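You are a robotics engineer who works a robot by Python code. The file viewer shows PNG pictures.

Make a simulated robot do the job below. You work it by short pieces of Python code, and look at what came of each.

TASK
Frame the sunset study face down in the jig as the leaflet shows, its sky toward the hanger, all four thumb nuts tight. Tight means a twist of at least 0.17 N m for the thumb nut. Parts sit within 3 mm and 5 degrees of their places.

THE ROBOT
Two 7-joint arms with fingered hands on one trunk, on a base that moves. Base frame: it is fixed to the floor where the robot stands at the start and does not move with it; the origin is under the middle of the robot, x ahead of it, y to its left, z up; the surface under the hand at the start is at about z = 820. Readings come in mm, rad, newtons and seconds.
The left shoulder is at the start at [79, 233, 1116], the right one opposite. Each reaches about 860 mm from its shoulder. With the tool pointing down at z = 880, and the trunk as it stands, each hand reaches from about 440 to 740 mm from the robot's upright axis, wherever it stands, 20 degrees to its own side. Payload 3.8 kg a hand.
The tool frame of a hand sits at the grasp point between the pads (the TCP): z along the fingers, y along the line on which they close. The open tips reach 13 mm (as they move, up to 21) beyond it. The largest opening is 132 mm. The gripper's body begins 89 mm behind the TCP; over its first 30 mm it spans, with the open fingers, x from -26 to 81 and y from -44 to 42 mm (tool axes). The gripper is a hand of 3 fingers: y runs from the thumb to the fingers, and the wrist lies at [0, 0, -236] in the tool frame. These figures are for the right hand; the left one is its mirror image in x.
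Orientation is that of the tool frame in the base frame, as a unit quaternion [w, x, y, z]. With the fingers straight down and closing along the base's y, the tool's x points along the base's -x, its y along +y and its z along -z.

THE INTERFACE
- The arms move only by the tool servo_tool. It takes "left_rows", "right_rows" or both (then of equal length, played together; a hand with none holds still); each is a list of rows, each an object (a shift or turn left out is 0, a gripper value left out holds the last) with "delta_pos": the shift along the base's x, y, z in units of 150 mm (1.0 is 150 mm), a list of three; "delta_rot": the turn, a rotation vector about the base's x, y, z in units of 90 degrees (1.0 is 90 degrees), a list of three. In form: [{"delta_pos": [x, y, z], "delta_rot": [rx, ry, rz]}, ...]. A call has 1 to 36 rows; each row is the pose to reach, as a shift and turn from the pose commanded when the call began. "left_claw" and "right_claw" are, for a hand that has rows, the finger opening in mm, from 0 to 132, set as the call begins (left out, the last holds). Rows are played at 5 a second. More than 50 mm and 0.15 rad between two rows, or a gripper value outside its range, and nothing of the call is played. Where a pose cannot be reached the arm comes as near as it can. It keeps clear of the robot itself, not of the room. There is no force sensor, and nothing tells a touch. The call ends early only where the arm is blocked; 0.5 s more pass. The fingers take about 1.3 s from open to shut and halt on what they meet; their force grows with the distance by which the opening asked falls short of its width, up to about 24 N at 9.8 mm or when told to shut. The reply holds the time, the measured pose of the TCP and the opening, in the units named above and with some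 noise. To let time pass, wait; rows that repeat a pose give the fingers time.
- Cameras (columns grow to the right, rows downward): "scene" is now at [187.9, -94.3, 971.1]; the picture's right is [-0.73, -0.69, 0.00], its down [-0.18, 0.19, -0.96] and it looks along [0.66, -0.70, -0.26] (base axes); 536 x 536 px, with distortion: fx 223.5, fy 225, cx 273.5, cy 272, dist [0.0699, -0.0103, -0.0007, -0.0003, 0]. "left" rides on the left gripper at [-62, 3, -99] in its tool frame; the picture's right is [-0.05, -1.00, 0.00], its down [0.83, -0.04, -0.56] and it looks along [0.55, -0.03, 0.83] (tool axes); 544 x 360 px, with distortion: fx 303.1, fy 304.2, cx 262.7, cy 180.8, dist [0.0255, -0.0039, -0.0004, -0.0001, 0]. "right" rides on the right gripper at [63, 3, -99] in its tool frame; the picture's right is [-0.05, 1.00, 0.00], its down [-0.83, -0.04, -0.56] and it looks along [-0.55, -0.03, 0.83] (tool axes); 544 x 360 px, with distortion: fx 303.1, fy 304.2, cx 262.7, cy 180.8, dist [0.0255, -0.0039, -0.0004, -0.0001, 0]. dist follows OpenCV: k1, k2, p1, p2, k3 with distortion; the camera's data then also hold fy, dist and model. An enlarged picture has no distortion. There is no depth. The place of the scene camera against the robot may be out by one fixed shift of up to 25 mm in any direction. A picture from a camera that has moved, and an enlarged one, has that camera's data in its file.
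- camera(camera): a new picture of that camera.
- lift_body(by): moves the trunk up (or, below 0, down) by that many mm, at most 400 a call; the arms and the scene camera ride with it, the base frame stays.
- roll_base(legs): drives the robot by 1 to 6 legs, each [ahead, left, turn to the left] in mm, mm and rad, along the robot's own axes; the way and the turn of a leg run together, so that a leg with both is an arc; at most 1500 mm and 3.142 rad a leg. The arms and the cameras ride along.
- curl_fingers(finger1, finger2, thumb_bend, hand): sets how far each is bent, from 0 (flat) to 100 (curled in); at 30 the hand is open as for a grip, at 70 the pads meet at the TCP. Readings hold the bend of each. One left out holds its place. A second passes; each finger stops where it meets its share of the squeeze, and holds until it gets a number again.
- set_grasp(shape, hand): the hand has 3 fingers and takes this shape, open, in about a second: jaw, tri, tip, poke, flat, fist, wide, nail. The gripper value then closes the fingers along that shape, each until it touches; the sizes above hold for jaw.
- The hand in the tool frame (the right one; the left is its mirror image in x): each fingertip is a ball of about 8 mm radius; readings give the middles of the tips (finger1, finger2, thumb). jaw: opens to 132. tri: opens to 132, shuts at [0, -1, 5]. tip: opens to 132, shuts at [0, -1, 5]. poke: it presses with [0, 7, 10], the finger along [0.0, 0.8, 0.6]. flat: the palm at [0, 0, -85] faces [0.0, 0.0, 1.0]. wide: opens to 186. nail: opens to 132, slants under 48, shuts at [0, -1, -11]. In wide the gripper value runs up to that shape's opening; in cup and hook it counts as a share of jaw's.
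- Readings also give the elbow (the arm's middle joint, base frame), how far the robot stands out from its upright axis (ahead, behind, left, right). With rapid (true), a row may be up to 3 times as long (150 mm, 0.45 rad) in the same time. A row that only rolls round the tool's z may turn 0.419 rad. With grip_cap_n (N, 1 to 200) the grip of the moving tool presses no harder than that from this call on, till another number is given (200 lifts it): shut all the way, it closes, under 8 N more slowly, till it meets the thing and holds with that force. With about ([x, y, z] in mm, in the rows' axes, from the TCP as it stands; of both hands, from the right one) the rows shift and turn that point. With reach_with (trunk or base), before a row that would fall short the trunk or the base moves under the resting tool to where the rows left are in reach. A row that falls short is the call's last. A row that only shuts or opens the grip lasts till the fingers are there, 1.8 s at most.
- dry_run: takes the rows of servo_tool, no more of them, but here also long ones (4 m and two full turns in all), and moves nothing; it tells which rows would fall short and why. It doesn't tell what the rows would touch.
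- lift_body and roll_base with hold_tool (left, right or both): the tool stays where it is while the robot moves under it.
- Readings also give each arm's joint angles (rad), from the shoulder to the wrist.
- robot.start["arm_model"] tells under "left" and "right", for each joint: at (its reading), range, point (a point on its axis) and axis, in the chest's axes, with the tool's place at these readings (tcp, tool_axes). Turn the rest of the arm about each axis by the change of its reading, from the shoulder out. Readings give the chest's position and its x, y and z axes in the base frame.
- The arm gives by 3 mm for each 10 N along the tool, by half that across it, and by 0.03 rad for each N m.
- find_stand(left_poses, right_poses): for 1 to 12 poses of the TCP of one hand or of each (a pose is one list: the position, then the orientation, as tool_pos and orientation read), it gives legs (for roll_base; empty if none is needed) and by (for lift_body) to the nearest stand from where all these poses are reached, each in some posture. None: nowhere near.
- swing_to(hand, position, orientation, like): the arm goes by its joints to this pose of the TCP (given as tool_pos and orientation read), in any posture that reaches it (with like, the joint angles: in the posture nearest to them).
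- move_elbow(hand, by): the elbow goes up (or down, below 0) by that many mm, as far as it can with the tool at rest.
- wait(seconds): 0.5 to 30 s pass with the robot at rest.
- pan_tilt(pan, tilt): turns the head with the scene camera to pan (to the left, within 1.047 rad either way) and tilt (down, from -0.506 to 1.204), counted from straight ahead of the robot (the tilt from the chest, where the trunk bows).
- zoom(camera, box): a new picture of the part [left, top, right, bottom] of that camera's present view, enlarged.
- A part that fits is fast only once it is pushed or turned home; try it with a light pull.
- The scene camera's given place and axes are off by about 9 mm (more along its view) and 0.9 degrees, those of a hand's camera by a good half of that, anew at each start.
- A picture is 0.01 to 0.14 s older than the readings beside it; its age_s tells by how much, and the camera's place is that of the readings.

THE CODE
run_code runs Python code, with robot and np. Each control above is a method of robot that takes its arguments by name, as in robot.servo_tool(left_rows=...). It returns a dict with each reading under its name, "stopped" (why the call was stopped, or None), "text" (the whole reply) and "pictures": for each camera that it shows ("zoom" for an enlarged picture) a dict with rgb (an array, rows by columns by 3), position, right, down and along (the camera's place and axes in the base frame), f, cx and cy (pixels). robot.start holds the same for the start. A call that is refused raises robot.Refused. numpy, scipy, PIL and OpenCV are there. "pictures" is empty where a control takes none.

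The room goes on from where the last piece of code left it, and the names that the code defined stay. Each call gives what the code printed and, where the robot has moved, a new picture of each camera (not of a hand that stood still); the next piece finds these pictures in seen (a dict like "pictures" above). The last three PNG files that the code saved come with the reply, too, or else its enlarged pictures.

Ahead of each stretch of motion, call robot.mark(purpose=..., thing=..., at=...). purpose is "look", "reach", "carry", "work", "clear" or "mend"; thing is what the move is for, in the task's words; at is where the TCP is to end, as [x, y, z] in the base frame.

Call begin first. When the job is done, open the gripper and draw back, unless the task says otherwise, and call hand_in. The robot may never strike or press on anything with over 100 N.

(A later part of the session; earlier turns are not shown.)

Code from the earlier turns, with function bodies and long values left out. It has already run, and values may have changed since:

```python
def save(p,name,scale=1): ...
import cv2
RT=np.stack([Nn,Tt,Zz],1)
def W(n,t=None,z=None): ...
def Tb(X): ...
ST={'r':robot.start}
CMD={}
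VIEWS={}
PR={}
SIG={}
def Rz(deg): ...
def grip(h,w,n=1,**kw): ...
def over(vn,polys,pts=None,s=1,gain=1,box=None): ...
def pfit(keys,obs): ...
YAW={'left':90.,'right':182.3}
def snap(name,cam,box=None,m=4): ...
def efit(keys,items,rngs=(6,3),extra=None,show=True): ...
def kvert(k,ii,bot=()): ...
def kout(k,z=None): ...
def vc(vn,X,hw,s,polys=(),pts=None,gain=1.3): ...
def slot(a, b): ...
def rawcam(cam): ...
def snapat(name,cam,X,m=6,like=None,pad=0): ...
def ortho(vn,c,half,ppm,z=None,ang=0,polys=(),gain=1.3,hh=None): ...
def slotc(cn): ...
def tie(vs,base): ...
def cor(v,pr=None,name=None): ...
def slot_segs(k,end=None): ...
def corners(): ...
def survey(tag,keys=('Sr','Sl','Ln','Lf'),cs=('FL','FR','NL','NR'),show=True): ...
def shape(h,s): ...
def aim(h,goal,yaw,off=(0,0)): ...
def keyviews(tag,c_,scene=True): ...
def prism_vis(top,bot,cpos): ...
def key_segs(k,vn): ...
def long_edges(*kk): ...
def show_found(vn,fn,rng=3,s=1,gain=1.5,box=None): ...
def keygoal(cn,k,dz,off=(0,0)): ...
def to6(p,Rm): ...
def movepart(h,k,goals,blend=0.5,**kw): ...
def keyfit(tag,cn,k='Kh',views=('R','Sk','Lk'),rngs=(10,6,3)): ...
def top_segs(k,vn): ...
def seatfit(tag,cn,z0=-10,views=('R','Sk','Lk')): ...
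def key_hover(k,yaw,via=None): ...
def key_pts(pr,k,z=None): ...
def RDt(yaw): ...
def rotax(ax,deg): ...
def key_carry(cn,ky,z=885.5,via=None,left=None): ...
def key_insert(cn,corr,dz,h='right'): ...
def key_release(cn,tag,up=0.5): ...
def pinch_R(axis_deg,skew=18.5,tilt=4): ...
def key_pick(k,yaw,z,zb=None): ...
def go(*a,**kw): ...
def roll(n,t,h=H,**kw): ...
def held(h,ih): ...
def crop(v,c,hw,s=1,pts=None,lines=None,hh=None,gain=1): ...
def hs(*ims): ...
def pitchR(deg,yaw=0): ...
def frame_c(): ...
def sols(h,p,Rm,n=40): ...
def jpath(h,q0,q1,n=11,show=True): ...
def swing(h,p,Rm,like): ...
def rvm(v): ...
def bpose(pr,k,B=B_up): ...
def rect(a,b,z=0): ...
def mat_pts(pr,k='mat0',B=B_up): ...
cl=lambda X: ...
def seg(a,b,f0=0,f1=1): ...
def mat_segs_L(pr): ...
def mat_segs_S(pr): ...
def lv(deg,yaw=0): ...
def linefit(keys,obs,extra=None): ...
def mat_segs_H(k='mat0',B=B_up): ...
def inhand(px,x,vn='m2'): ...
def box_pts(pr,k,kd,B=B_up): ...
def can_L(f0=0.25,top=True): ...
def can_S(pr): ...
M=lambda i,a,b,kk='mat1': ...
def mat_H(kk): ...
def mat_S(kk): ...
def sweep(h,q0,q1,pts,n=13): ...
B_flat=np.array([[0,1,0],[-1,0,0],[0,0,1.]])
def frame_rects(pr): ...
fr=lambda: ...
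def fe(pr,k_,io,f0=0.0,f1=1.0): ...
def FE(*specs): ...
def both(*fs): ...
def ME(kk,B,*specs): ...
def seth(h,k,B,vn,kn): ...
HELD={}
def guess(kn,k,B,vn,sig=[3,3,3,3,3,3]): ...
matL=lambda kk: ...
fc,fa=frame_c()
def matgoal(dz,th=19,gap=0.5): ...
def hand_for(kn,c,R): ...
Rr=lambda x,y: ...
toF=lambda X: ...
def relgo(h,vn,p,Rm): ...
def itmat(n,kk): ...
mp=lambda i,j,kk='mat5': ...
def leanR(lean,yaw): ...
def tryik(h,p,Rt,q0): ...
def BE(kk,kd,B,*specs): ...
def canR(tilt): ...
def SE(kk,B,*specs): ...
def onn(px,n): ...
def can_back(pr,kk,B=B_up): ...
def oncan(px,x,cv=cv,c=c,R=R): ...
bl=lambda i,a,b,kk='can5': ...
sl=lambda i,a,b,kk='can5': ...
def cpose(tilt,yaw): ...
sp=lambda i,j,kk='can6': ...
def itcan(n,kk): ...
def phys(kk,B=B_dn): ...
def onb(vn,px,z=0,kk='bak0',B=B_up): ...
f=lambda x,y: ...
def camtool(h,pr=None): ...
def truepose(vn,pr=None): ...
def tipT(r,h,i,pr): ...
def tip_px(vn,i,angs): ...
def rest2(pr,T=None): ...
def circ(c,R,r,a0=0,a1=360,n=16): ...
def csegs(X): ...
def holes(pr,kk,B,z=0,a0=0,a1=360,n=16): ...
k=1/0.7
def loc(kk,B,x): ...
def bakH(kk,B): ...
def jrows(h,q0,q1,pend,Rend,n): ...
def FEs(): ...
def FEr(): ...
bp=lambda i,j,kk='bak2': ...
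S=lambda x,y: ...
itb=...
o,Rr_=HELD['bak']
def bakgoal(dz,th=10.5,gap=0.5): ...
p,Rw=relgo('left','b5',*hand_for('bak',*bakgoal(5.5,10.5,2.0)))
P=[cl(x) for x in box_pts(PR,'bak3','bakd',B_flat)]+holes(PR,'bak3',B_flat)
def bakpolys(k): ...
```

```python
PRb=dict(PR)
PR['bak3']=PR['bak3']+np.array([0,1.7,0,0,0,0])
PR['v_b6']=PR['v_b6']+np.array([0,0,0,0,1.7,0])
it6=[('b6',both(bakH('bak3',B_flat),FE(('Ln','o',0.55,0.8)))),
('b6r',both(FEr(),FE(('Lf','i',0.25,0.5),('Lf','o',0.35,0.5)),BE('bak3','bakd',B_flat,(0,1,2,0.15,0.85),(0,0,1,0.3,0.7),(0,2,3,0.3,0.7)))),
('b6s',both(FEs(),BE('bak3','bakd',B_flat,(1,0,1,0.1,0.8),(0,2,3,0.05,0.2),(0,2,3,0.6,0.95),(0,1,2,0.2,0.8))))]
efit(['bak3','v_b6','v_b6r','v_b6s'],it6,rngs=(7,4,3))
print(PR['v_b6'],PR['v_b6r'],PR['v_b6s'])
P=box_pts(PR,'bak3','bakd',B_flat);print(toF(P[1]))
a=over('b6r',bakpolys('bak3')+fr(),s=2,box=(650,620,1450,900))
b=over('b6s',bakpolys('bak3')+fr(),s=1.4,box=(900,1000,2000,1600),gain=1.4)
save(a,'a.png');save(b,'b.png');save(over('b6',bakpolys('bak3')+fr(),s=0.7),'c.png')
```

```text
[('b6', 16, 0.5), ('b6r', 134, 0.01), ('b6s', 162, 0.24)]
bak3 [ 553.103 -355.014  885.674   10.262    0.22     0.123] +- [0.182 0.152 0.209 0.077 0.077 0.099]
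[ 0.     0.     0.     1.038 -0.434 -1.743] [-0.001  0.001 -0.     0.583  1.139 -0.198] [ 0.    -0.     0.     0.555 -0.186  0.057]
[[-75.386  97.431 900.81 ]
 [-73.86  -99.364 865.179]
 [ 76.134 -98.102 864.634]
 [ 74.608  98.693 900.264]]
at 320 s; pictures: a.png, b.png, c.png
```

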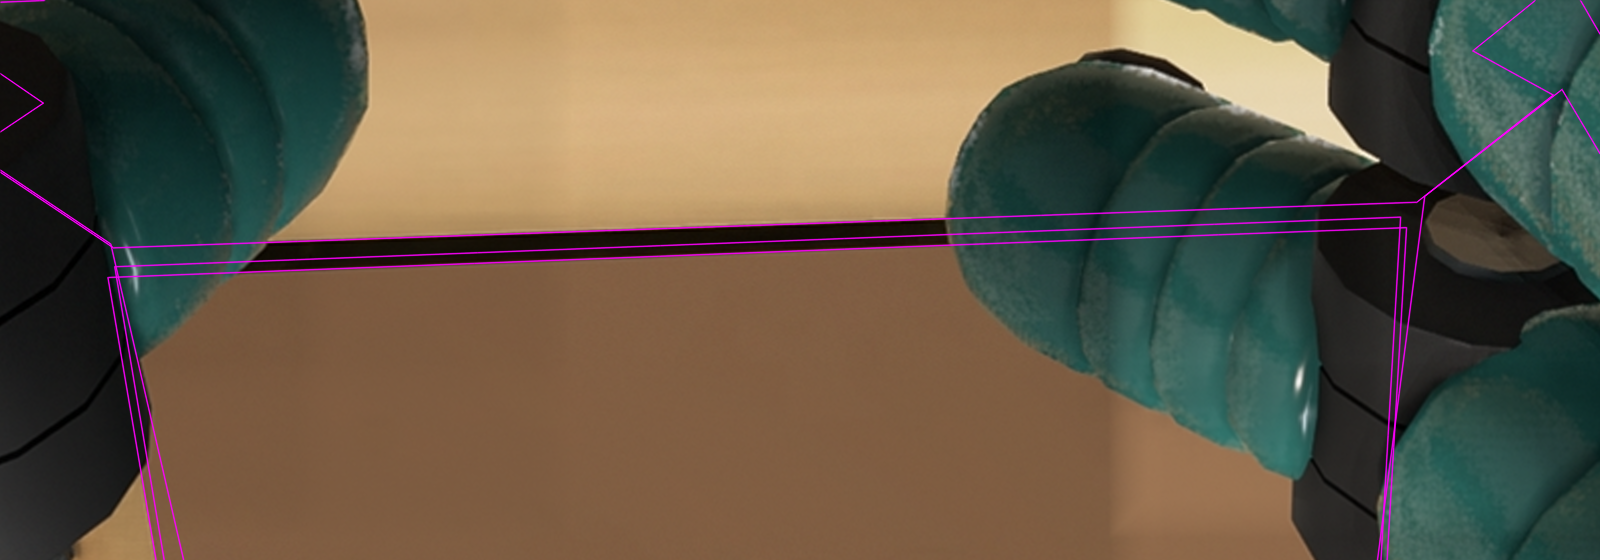

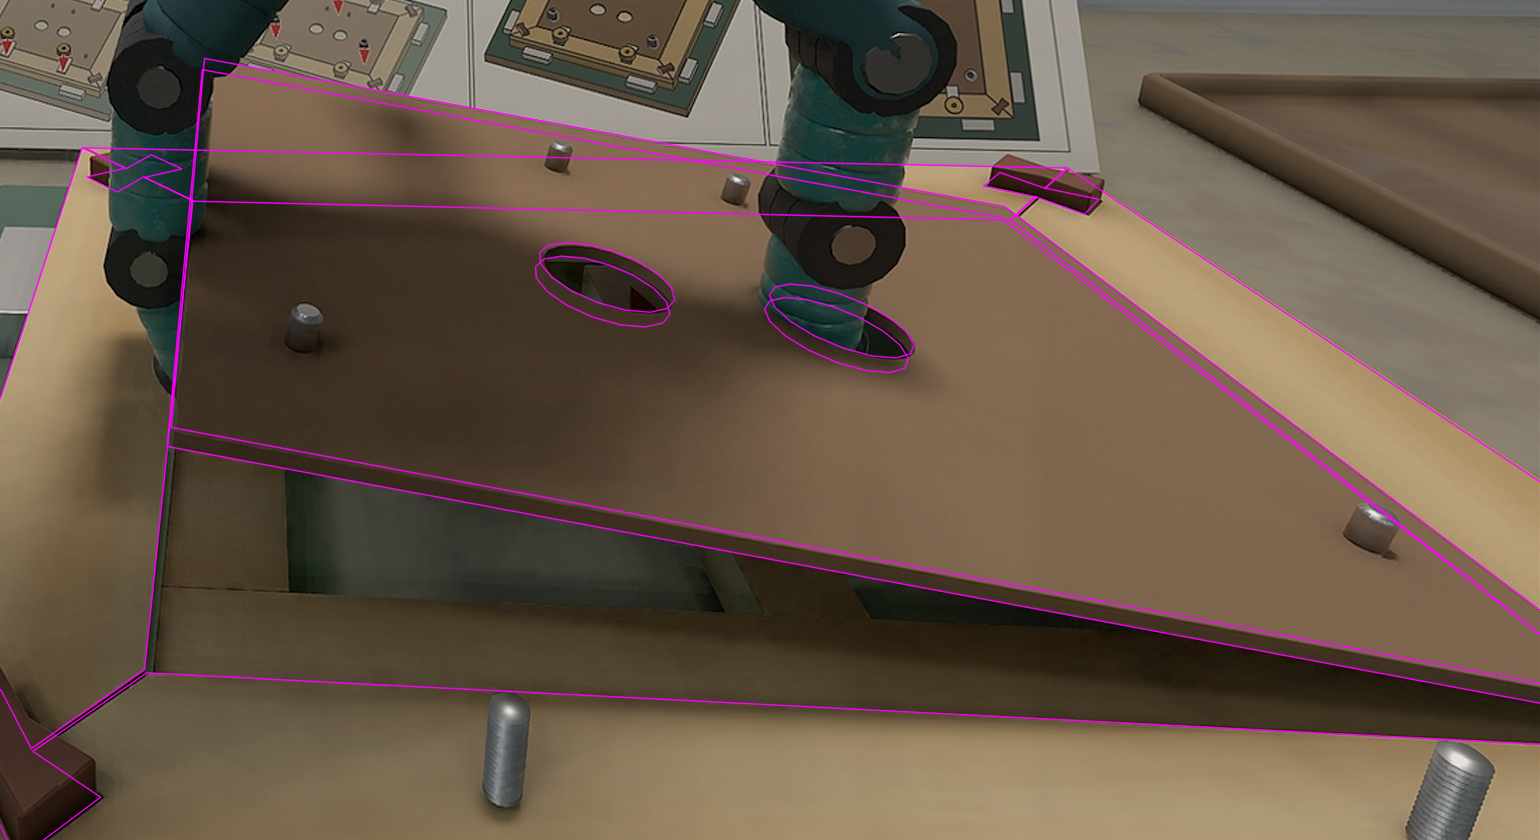

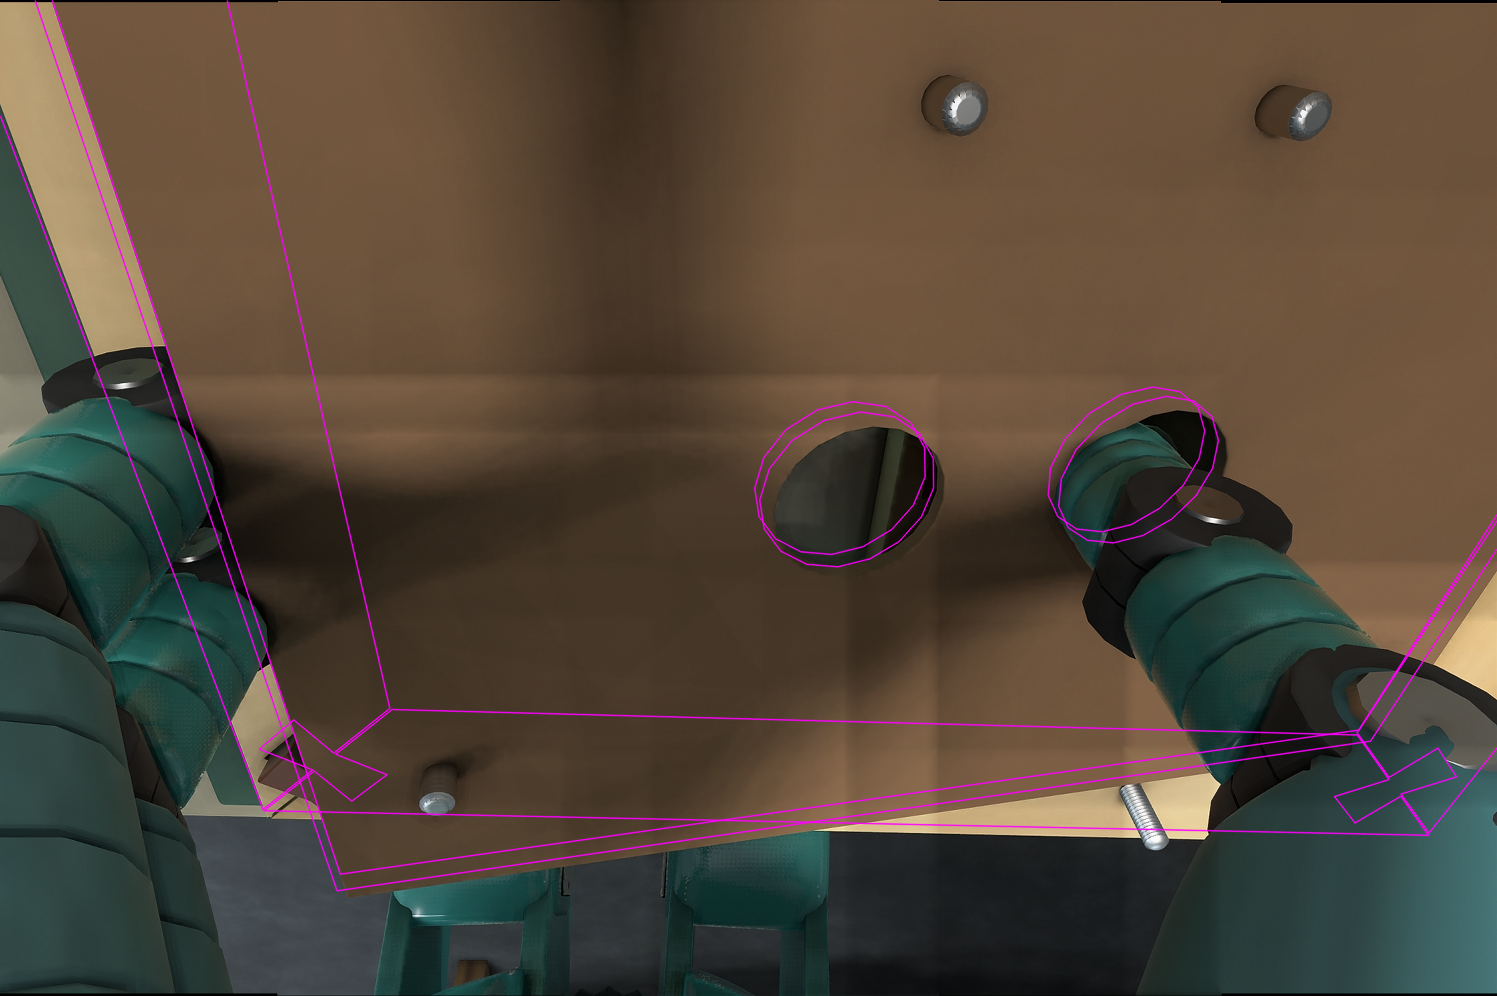

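```python
PR['v_b6']=PRb['v_b6'].copy()
best=None
cv0=cor('b6');print(Tb(cv0['position']) if False else cv0['position'])
for i in range(3):
    pr=dict(PR);x=PR['v_b6'].copy();x[3+i]+=1;pr['v_b6']=x;print(cor('b6',pr)['position']-cv0['position'])
```

```text
[ 609.351 -312.499  985.498]
[ 0.048 -0.999  0.012]
[-0.84  -0.034  0.542]
[-0.541 -0.036 -0.841]
at 320 s; pictures: none, as the robot has not moved
```

```python
PR['v_b6']=PRb['v_b6']+np.r_[0,0,0,cv0['R'].T@np.array([0.7,2.15,-0.5])]
efit(['v_b6'],it6[:1],rngs=(7,4,3));print(PR['v_b6'])
efit(['bak3','v_b6','v_b6r','v_b6s'],it6,rngs=(3,3))
print(PR['v_b6'],PR['v_b6r'],PR['v_b6s'])
P=box_pts(PR,'bak3','bakd',B_flat);print(toF(P[1]))
save(over('b6',bakpolys('bak3')+fr(),s=0.7),'c.png')
old=HELD['bak']
print(old[0]);print(seth('left','bak3',B_flat,'b6','bak')[0]);print(truepose('b6'),Tb(CMD['left'][0]))
```

```text
[('b6', 206, 0.69)]
[-0.003  0.    -0.002 -0.64  -2.462 -2.085]
[('b6', 197, 0.4), ('b6r', 134, 0.01), ('b6s', 162, 0.22)]
bak3 [ 552.962 -355.221  885.974   10.25     0.096    0.056] +- [0.176 0.147 0.199 0.061 0.06  0.07 ]
[-0.001  0.    -0.001 -0.411 -2.047 -2.267] [-0.001  0.001 -0.     0.658  1.118 -0.49 ] [ 0.002  0.001  0.     0.452 -0.109 -0.246]
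[[-75.423  97.329 900.934]
 [-74.091 -99.474 865.346]
 [ 75.905 -98.416 865.108]
 [ 74.573  98.387 900.697]]
[ -4.087 -44.073  -0.133]
[ -4.025 -44.014   0.107]
(array([ 548.989, -311.204,  885.528]), array([[-1.   ,  0.001,  0.016],
       [ 0.001,  1.   , -0.011],
       [-0.016, -0.011, -1.   ]])) [ 549.21  -311.293  884.774]
at 320 s; pictures: c.png
```

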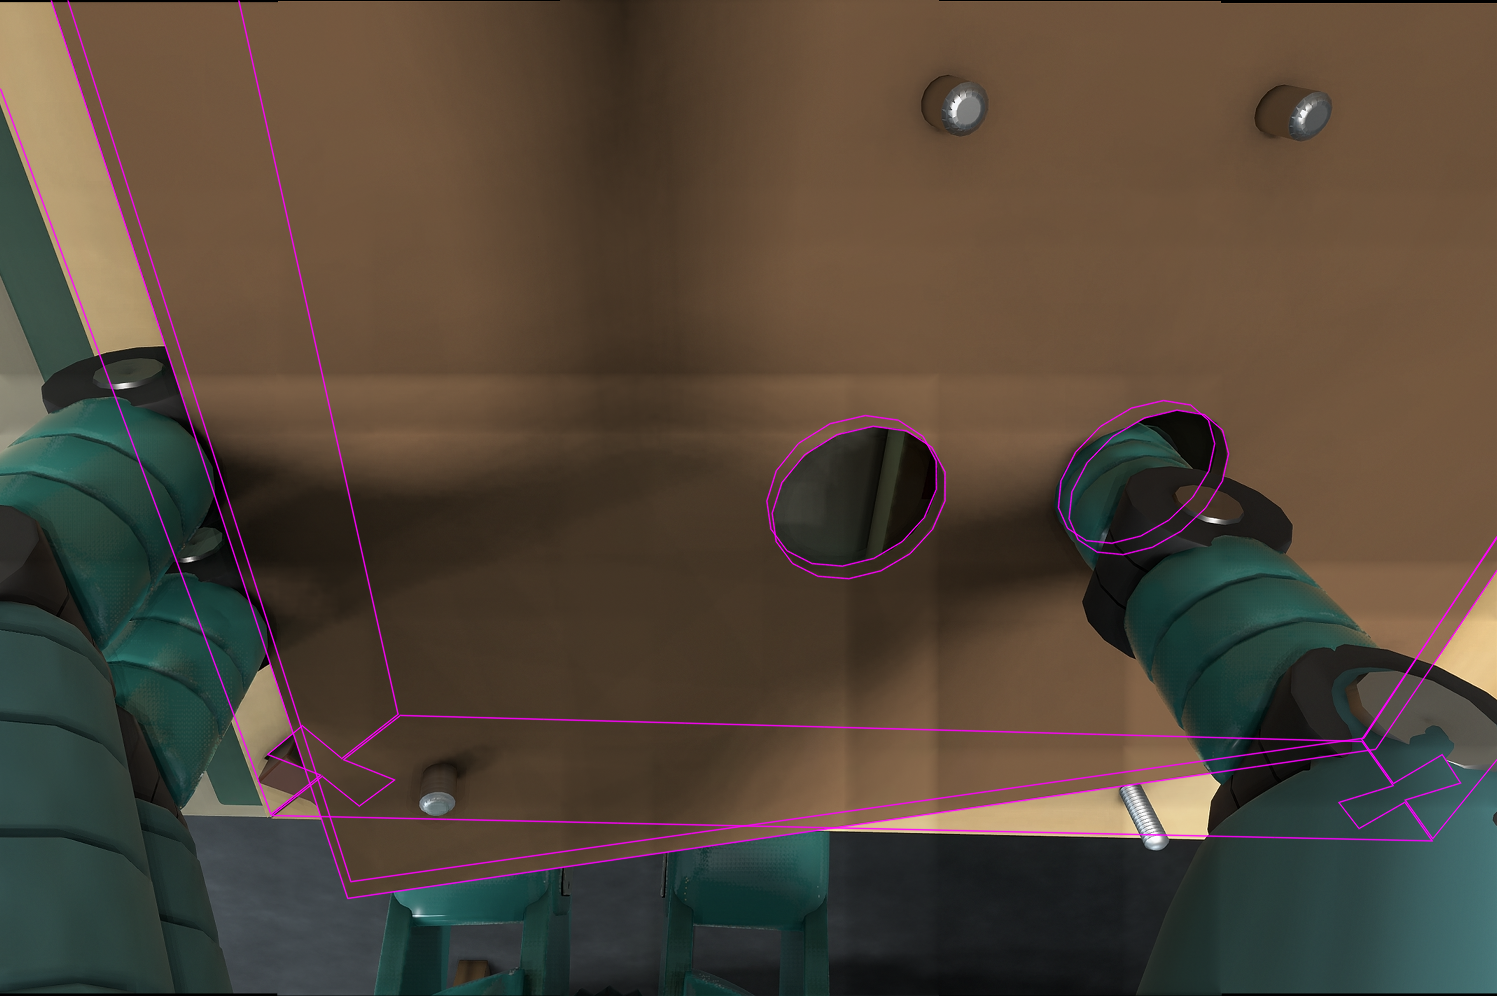

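```python
r=ST['r']
print(r['text'])
p1,R1=relgo('left','b6',*hand_for('bak',*bakgoal(2.5,10.3,0.8)))
p2,R2=relgo('left','b6',*hand_for('bak',*bakgoal(0.5,10.3,0.5)))
print(p1,p2,Tb(CMD['left'][0]),np.degrees(cv2.Rodrigues(RT.T@R2@CMD['left'][1].T@RT)[0].ravel()))
```

```text
t: 320.4
left_tool_pos: [382.3, -502.5, 884.5]
left_orientation: [0.007, 0.201, 0.98, -0.007]
left_grip_width: 94.6
left_shape: wide
left_bend: [42.0, 42.0, 41.0]
left_fingertips: [[-12.2, 54.5, 4.9], [11.9, 53.9, 4.8], [0.7, -60.0, 3.8]]
left_joint angles: [2.545, 0.419, -2.183, 1.658, -0.824, 0.812, -0.34]
left_elbow: [373.9, -264.0, 1307.8]
right_tool_pos: [288.2, -723.7, 999.5]
right_orientation: [0.0, -0.552, 0.834, -0.004]
right_grip_width: 26.4
right_shape: tip
right_bend: [62.0, 62.0, 62.0]
right_fingertips: [[12.3, 21.9, 6.6], [-12.7, 22.3, 5.4], [0.2, -22.6, 4.5]]
right_joint angles: [1.702, 1.487, -1.009, 1.972, -1.337, 1.709, 0.92]
right_elbow: [18.9, -845.5, 1187.4]
left joints allow a turn about the tool's z of: [2.793, -3.84]
trunk travel left (down, up): [-420.0, 62.0]
robot x, y, heading: [-7.9, -285.8, -0.406]
stands out: [529.0, 280.0, 301.0, 571.0]
chest position: [15.3, -296.5, 1121.7]
chest axes: [[0.8579, -0.3681, -0.3584], [0.3943, 0.919, 0.0], [0.3293, -0.1413, 0.9336]]
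head pan, tilt: [0.051, 0.3]
[ 549.27  -311.599  882.564] [ 549.268 -311.899  880.564] [ 549.21  -311.293  884.774] [ 0.05  -0.091 -0.404]
at 320 s; pictures: none, as the robot has not moved
```

```python
robot.mark(purpose='carry',thing='backing',at=[float(x) for x in W(*p2)])
r=go(left=[(p1,R1,3),(p2,R2,2)]);YAW['left']=0
snap('b7r','right');PR['v_b7r']=PR['v_b6r'].copy()
snap('b7s','scene',box=(200,260,536,440));PR['v_b7s']=PR['v_b6s'].copy()
PR['bak4']=PR['bak3']+np.r_[p2-np.array([549.21,-311.293,884.774]),0,0,-0.4]
a=over('b7r',bakpolys('bak4')+fr(),s=1.7,box=(650,620,1450,1400))
save(a,'a.png');save(over('b7s',bakpolys('bak4')+fr(),s=1.1,gain=1.4),'b.png')
```

```text
left pos [ 549.11  -312.918  880.4  ] yaw -0.68 z-axis [   1.4   -0.7 -100. ] err [-0.157 -1.02  -0.164] [0.043 0.264 0.175] grip 94.6 wide 
   tips [[-12.2, 54.5, 4.9], [11.9, 53.9, 4.8], [0.7, -60.0, 3.8]] q [2.538, 0.414, -2.185, 1.656, -0.831, 0.806, -0.344] elbow [ 447.  -99. 1303.]
t 321.5 base [ 104.818 -266.002] head -0.003 chest z 1121.7 stopped None
at 322 s; pictures: scene, left, a.png, b.png
```

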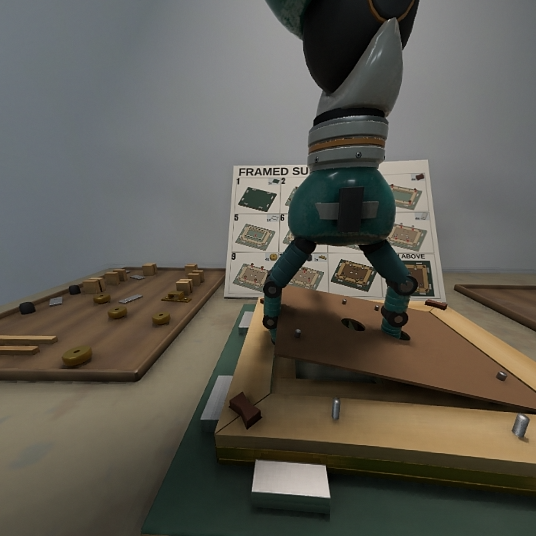

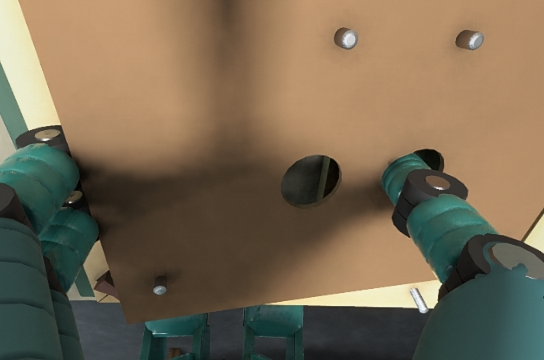

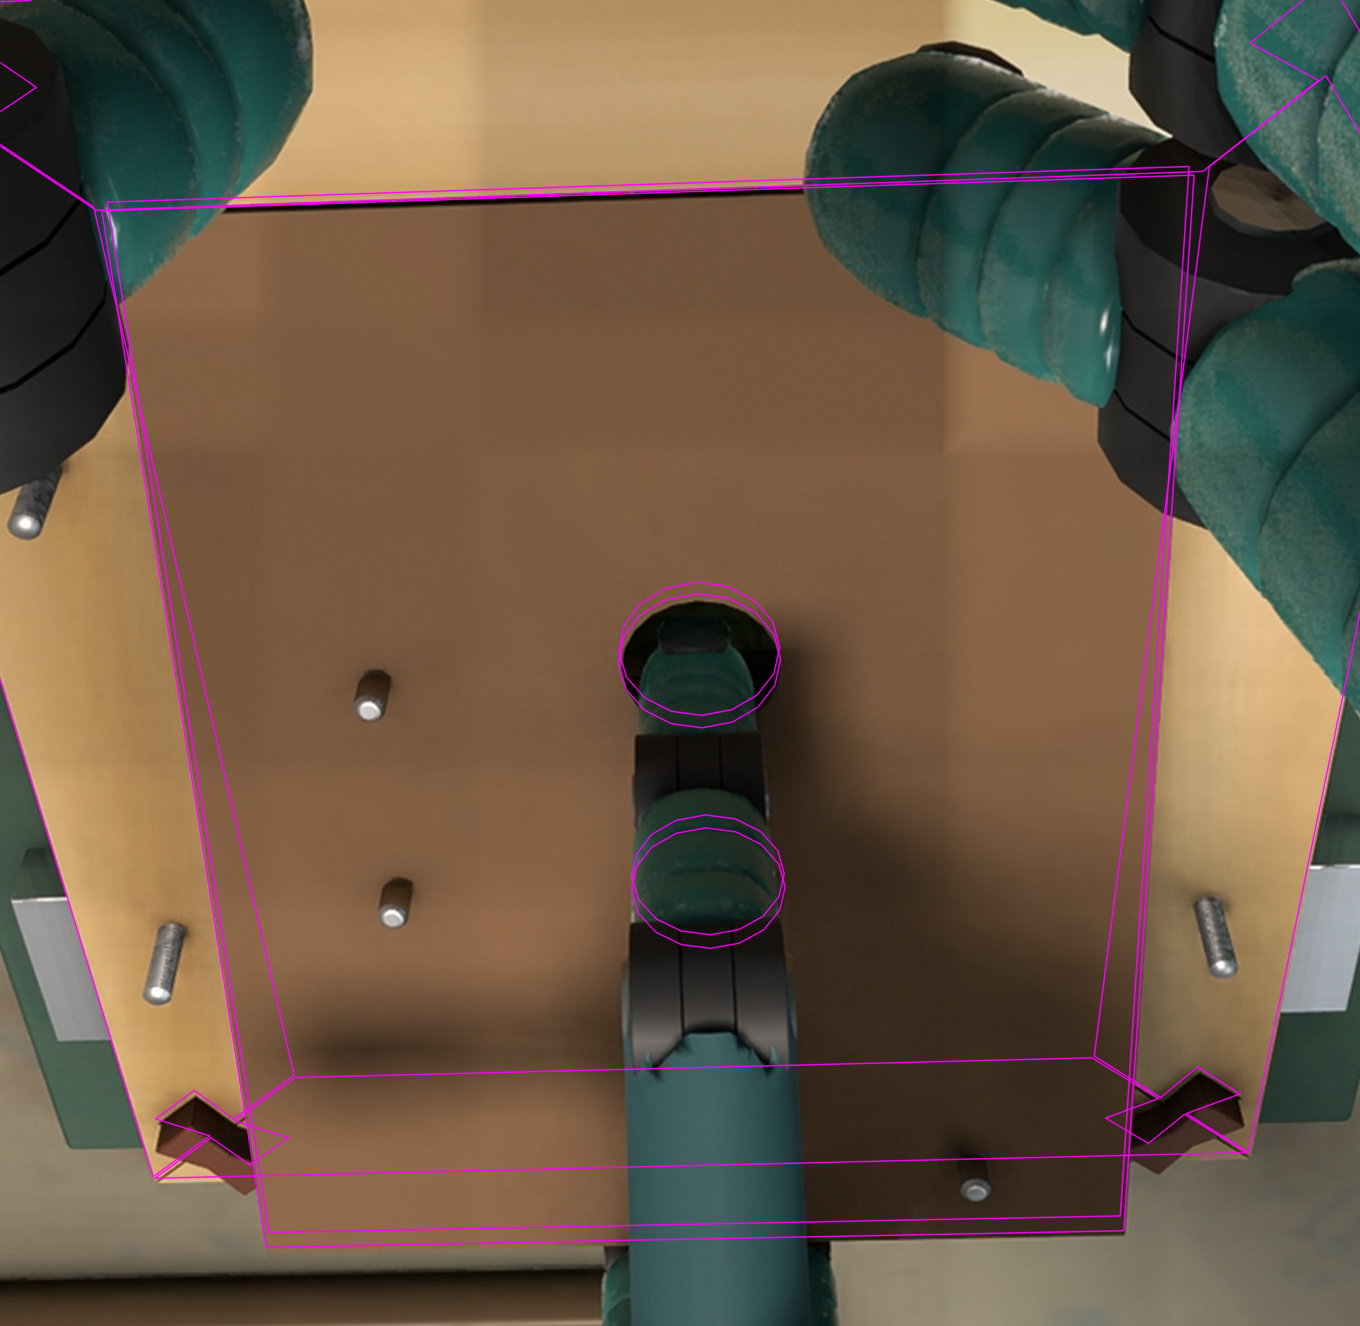

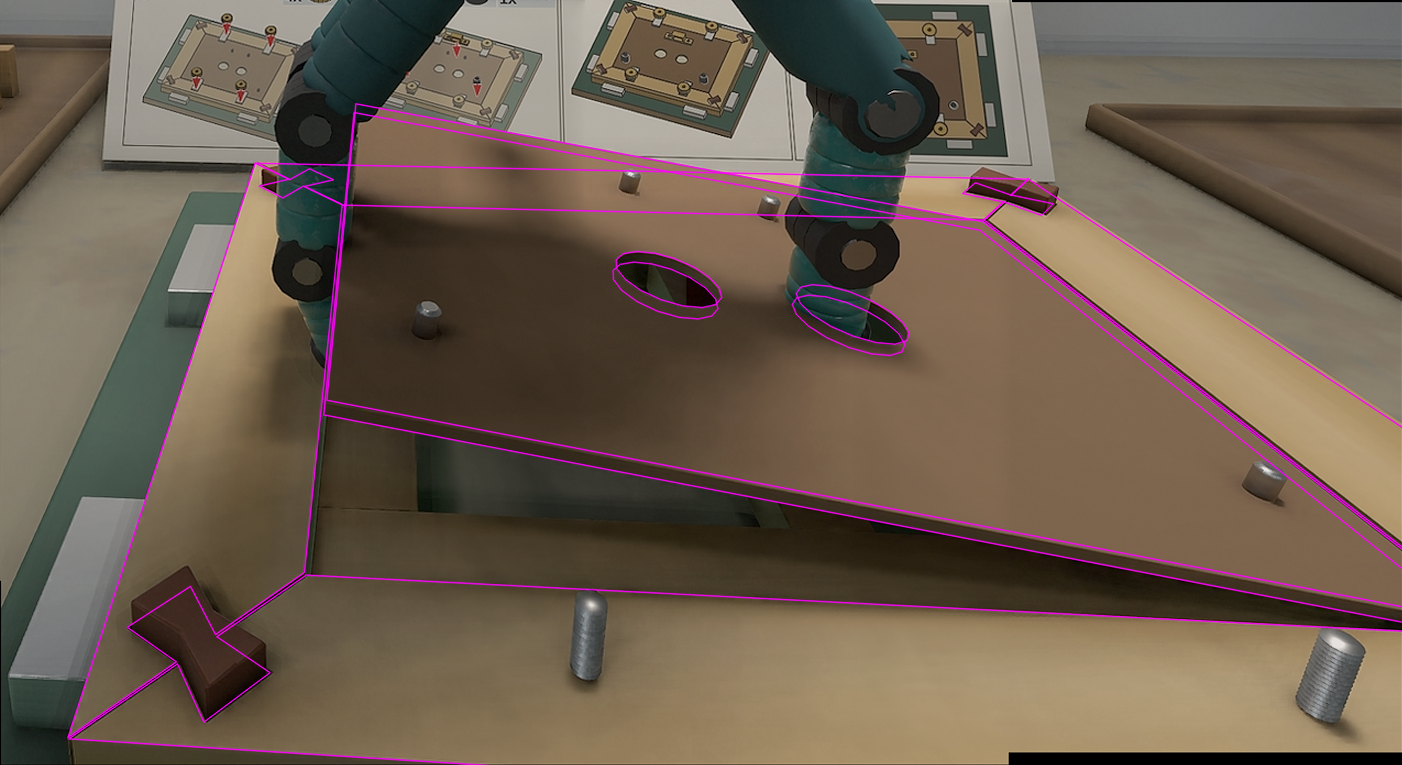

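```python
p3=p2+np.array([0,-0.7,-0.4])
r=go(left=[(p3,None,1)],quiet=True)
robot.mark(purpose='clear',thing='backing',at=[float(x) for x in W(*p3)])
r=grip('left',102,3)
save(r['pictures']['scene'],'s1.png') if 'scene' in r['pictures'] else None
r=grip('left',112,3)
```

```text
left pos [ 549.07  -313.588  880.   ] yaw -0.68 z-axis [   1.4   -0.9 -100. ] err [-0.198 -0.989 -0.164] [-0.069  0.242  0.174] grip 102.3 wide 
   tips [[-12.2, 57.6, 5.6], [12.2, 58.2, 6.0], [-0.8, -63.0, 4.7]] q [2.538, 0.414, -2.183, 1.656, -0.831, 0.806, -0.344] elbow [ 448.  -97. 1308.]
t 323.4 base [ 104.818 -266.002] head -0.003 chest z 1121.7 stopped None
left pos [ 549.162 -313.549  880.   ] yaw -0.68 z-axis [   1.4   -0.9 -100. ] err [-0.106 -0.95  -0.164] [-0.069  0.242  0.174] grip 112.6 wide 
   tips [[-12.1, 64.0, 5.7], [11.9, 64.1, 5.8], [-0.5, -64.4, 4.2]] q [2.538, 0.414, -2.183, 1.655, -0.831, 0.806, -0.344] elbow [ 448.  -97. 1308.]
t 324.4 base [ 104.818 -266.002] head -0.003 chest z 1121.7 stopped None
at 324 s; pictures: scene, left
```

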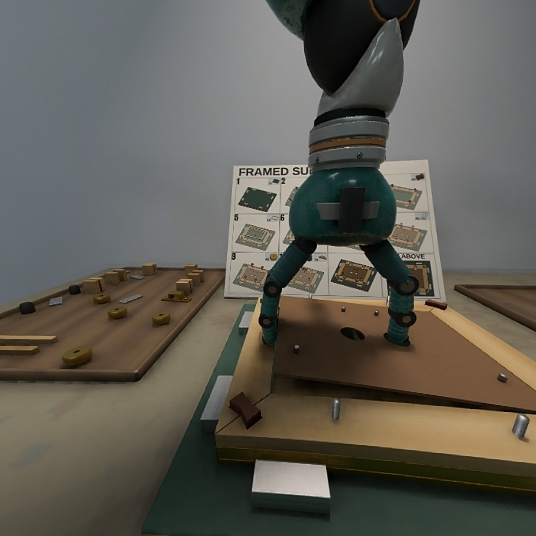

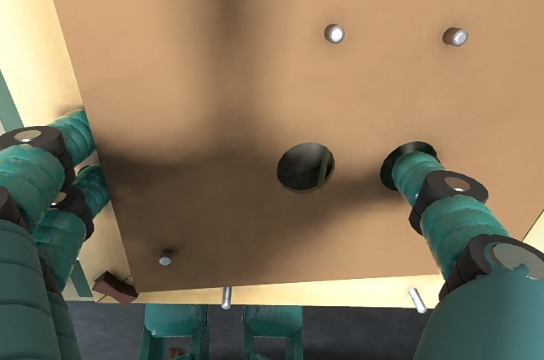

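```python
r=grip('left',124,3)
snap('b8s','scene',box=(200,260,536,440));PR['v_b8s']=PR['v_b6s'].copy()
save(over('b8s',fr(),s=1.1,gain=1.4),'b.png')
```

```text
left pos [ 548.058 -314.019  880.2  ] yaw -0.68 z-axis [   1.4   -0.9 -100. ] err [-1.21  -1.421  0.036] [-0.069  0.242  0.174] grip 123.3 wide 
   tips [[-12.3, 70.1, 5.3], [11.6, 70.2, 4.6], [0.0, -70.8, 4.6]] q [2.536, 0.41, -2.183, 1.655, -0.831, 0.805, -0.342] elbow [ 450.  -99. 1303.]
t 325.6 base [ 104.818 -266.002] head -0.003 chest z 1121.7 stopped None
at 326 s; pictures: scene, left, b.png
```

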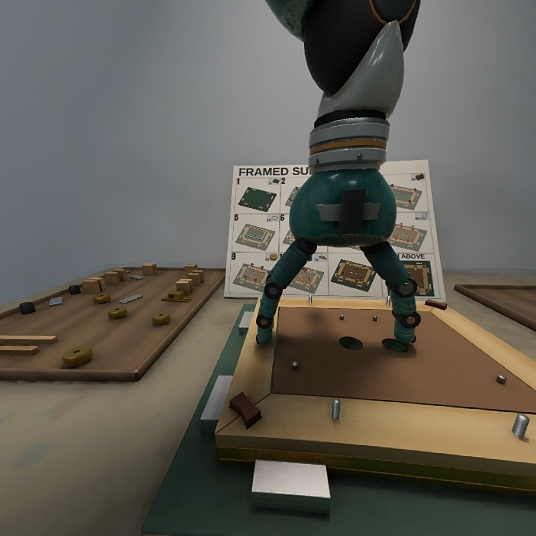

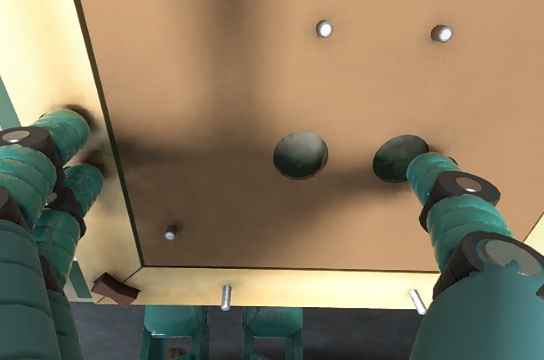

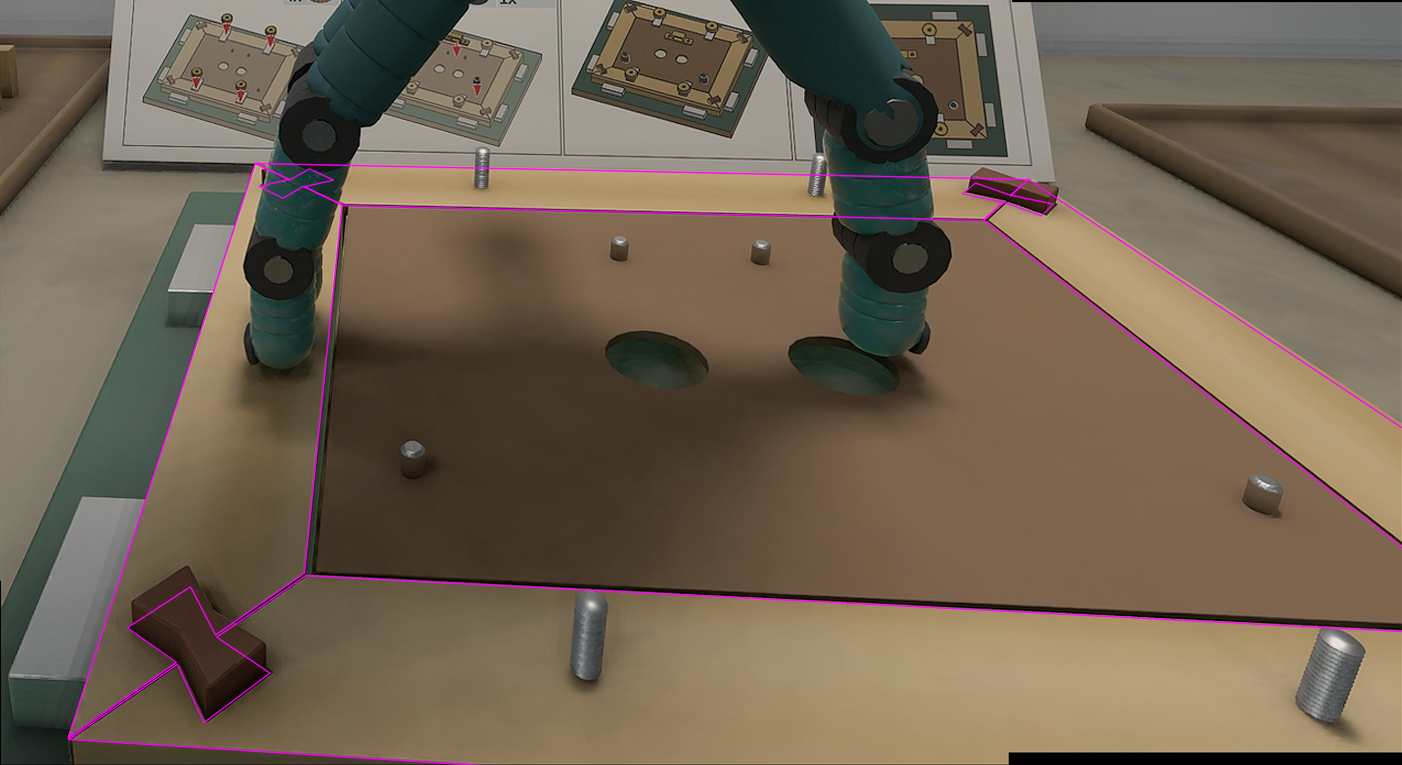

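```python
snap('b8','left');snap('b8r','right');PR['v_b8r']=PR['v_b6r'].copy()
PR['bak5']=np.array([552.9,-354.3,863.6,0,0,-0.34]);
if 'bak3' in SIG: print(SIG['bak3'])
efit(['v_b8'],[('b8',FE(('Ln','o',0.25,0.85),('Ln','i',0.15,0.85),('Sl','i',0.3,0.9),('Sl','o',0.5,0.8)))],rngs=(14,7,3));print(PR['v_b8'])
save(over('b8',bakpolys('bak5')+fr(),s=0.7),'a.png')
save(over('b8r',bakpolys('bak5')+fr(),s=1.7,box=(650,620,1450,1400)),'b.png')
save(over('b8s',bakpolys('bak5')+fr(),s=1.1,gain=1.4),'c.png')
print([k for k in VIEWS])
```

```text
(array([ 552.39 , -357.16 ,  886.157,   10.116,    0.003,    0.056]), array([10., 10., 10., 10., 10., 10.]))
[('b8', 95, 0.24)]
[-0.     0.001 -0.     0.228 -1.854 -0.174]
['R1', 'S1', 'L1', 'R2', 'L2', 'S2', 'R3', 'S3', 'S4', 'R4', 'S5', 'R0', 'S0', 'R0z', 'S6', 'R6', 'L6', 'S7', 'L7', 'R8', 'R9', 'S10', 'R10', 'L10', 'S11', 'L11', 'R12', 'S13', 'R13', 'L13', 'S14', 'L14', 'R15', 'S16', 'R16', 'L16', 'S17', 'L17', 'LcFL', 'ScFL', 'LcFR', 'ScFR', 'LcNL', 'ScNL', 'LcNR', 'ScNR', 'R17', 'S17b', 'L18', 'S18', 'R19', 'R20', 'R21', 'L21', 'Lk21', 'S21', 'Sk21', 'R22', 'L22', 'Lk22', 'S22', 'Sk22', 'R23', 'L23', 'Lk23', 'S23', 'Sk23', 'Sk24', 'R24', 'L24', 'Lk24', 'S24', 'R25', 'L25', 'Lk25', 'S25', 'Sk25', 'Rk', 'Rg', 'Sg', 'St', 'R30', 'R31', 'L31', 'Lk31', 'S31', 'Sk31', 'R32', 'L32', 'Lk32', 'S32', 'Sk32', 'R33', 'L33', 'Lk33', 'S33', 'Sk33', 'R34', 'L34', 'Lk34', 'S34', 'Sk34', 'L35', 'S35', 'R36', 'L36', 'Lk36', 'S36', 'Sk36', 'R37', 'L37', 'Lk37', 'S37', 'Sk37', 'R38', 'L38', 'Lk38', 'S38', 'Sk38', 'R39', 'L39', 'Lk39', 'S39', 'Sk39', 'Sx', 'R40', 'L40', 'Lk40', 'S40', 'Sk40', 'R41', 'L41', 'Lk41', 'S41', 'Sk41', 'R42', 'L42', 'Lk42', 'S42', 'Sk42', 'R43', 'L43', 'Lk43', 'S43', 'Sk43', 'R44', 'L44', 'Lk44', 'S44', 'Sk44', 'S45', 'Sleaf',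 'L46', 'S46', 'S46f', 'm0', 'm0s', 'm1', 'm1s', 'm2', 'm2s', 'm3', 'm3s', 'm4', 'm4s', 'm5', 'm6', 'm6s', 'm6r', 'm7', 'm7s', 'm7r', 'm8', 'm9', 'm9s', 'm9r', 'm10', 'm10s', 'm10r', 'm11', 'm11s', 'm11r', 'm12', 'm12s', 'm12r', 'm13', 'm13s', 'm13r', 'c0', 'c0s', 'c1', 'c2', 'c2s', 'c3', 'c3s', 'c3r', 'c4', 'c4s', 'c4r', 'c5', 'c5s', 'c5r', 'c6', 'c6s', 'c6r', 'c7', 'c7s', 'c7r', 'c8', 'c8s', 'c8r', 'c9', 'c9s', 'c9r', 'c10', 'c10s', 'c10r', 'b0s', 'b1', 'b1s', 'b2', 'b2s', 'b3', 'b3s', 'b4', 'b4s', 'b5', 'b5s', 'b5r', 'b6', 'b6s', 'b6r', 'b7r', 'b7s', 'b8s', 'b8', 'b8r']
at 326 s; pictures: a.png, b.png, c.png
```

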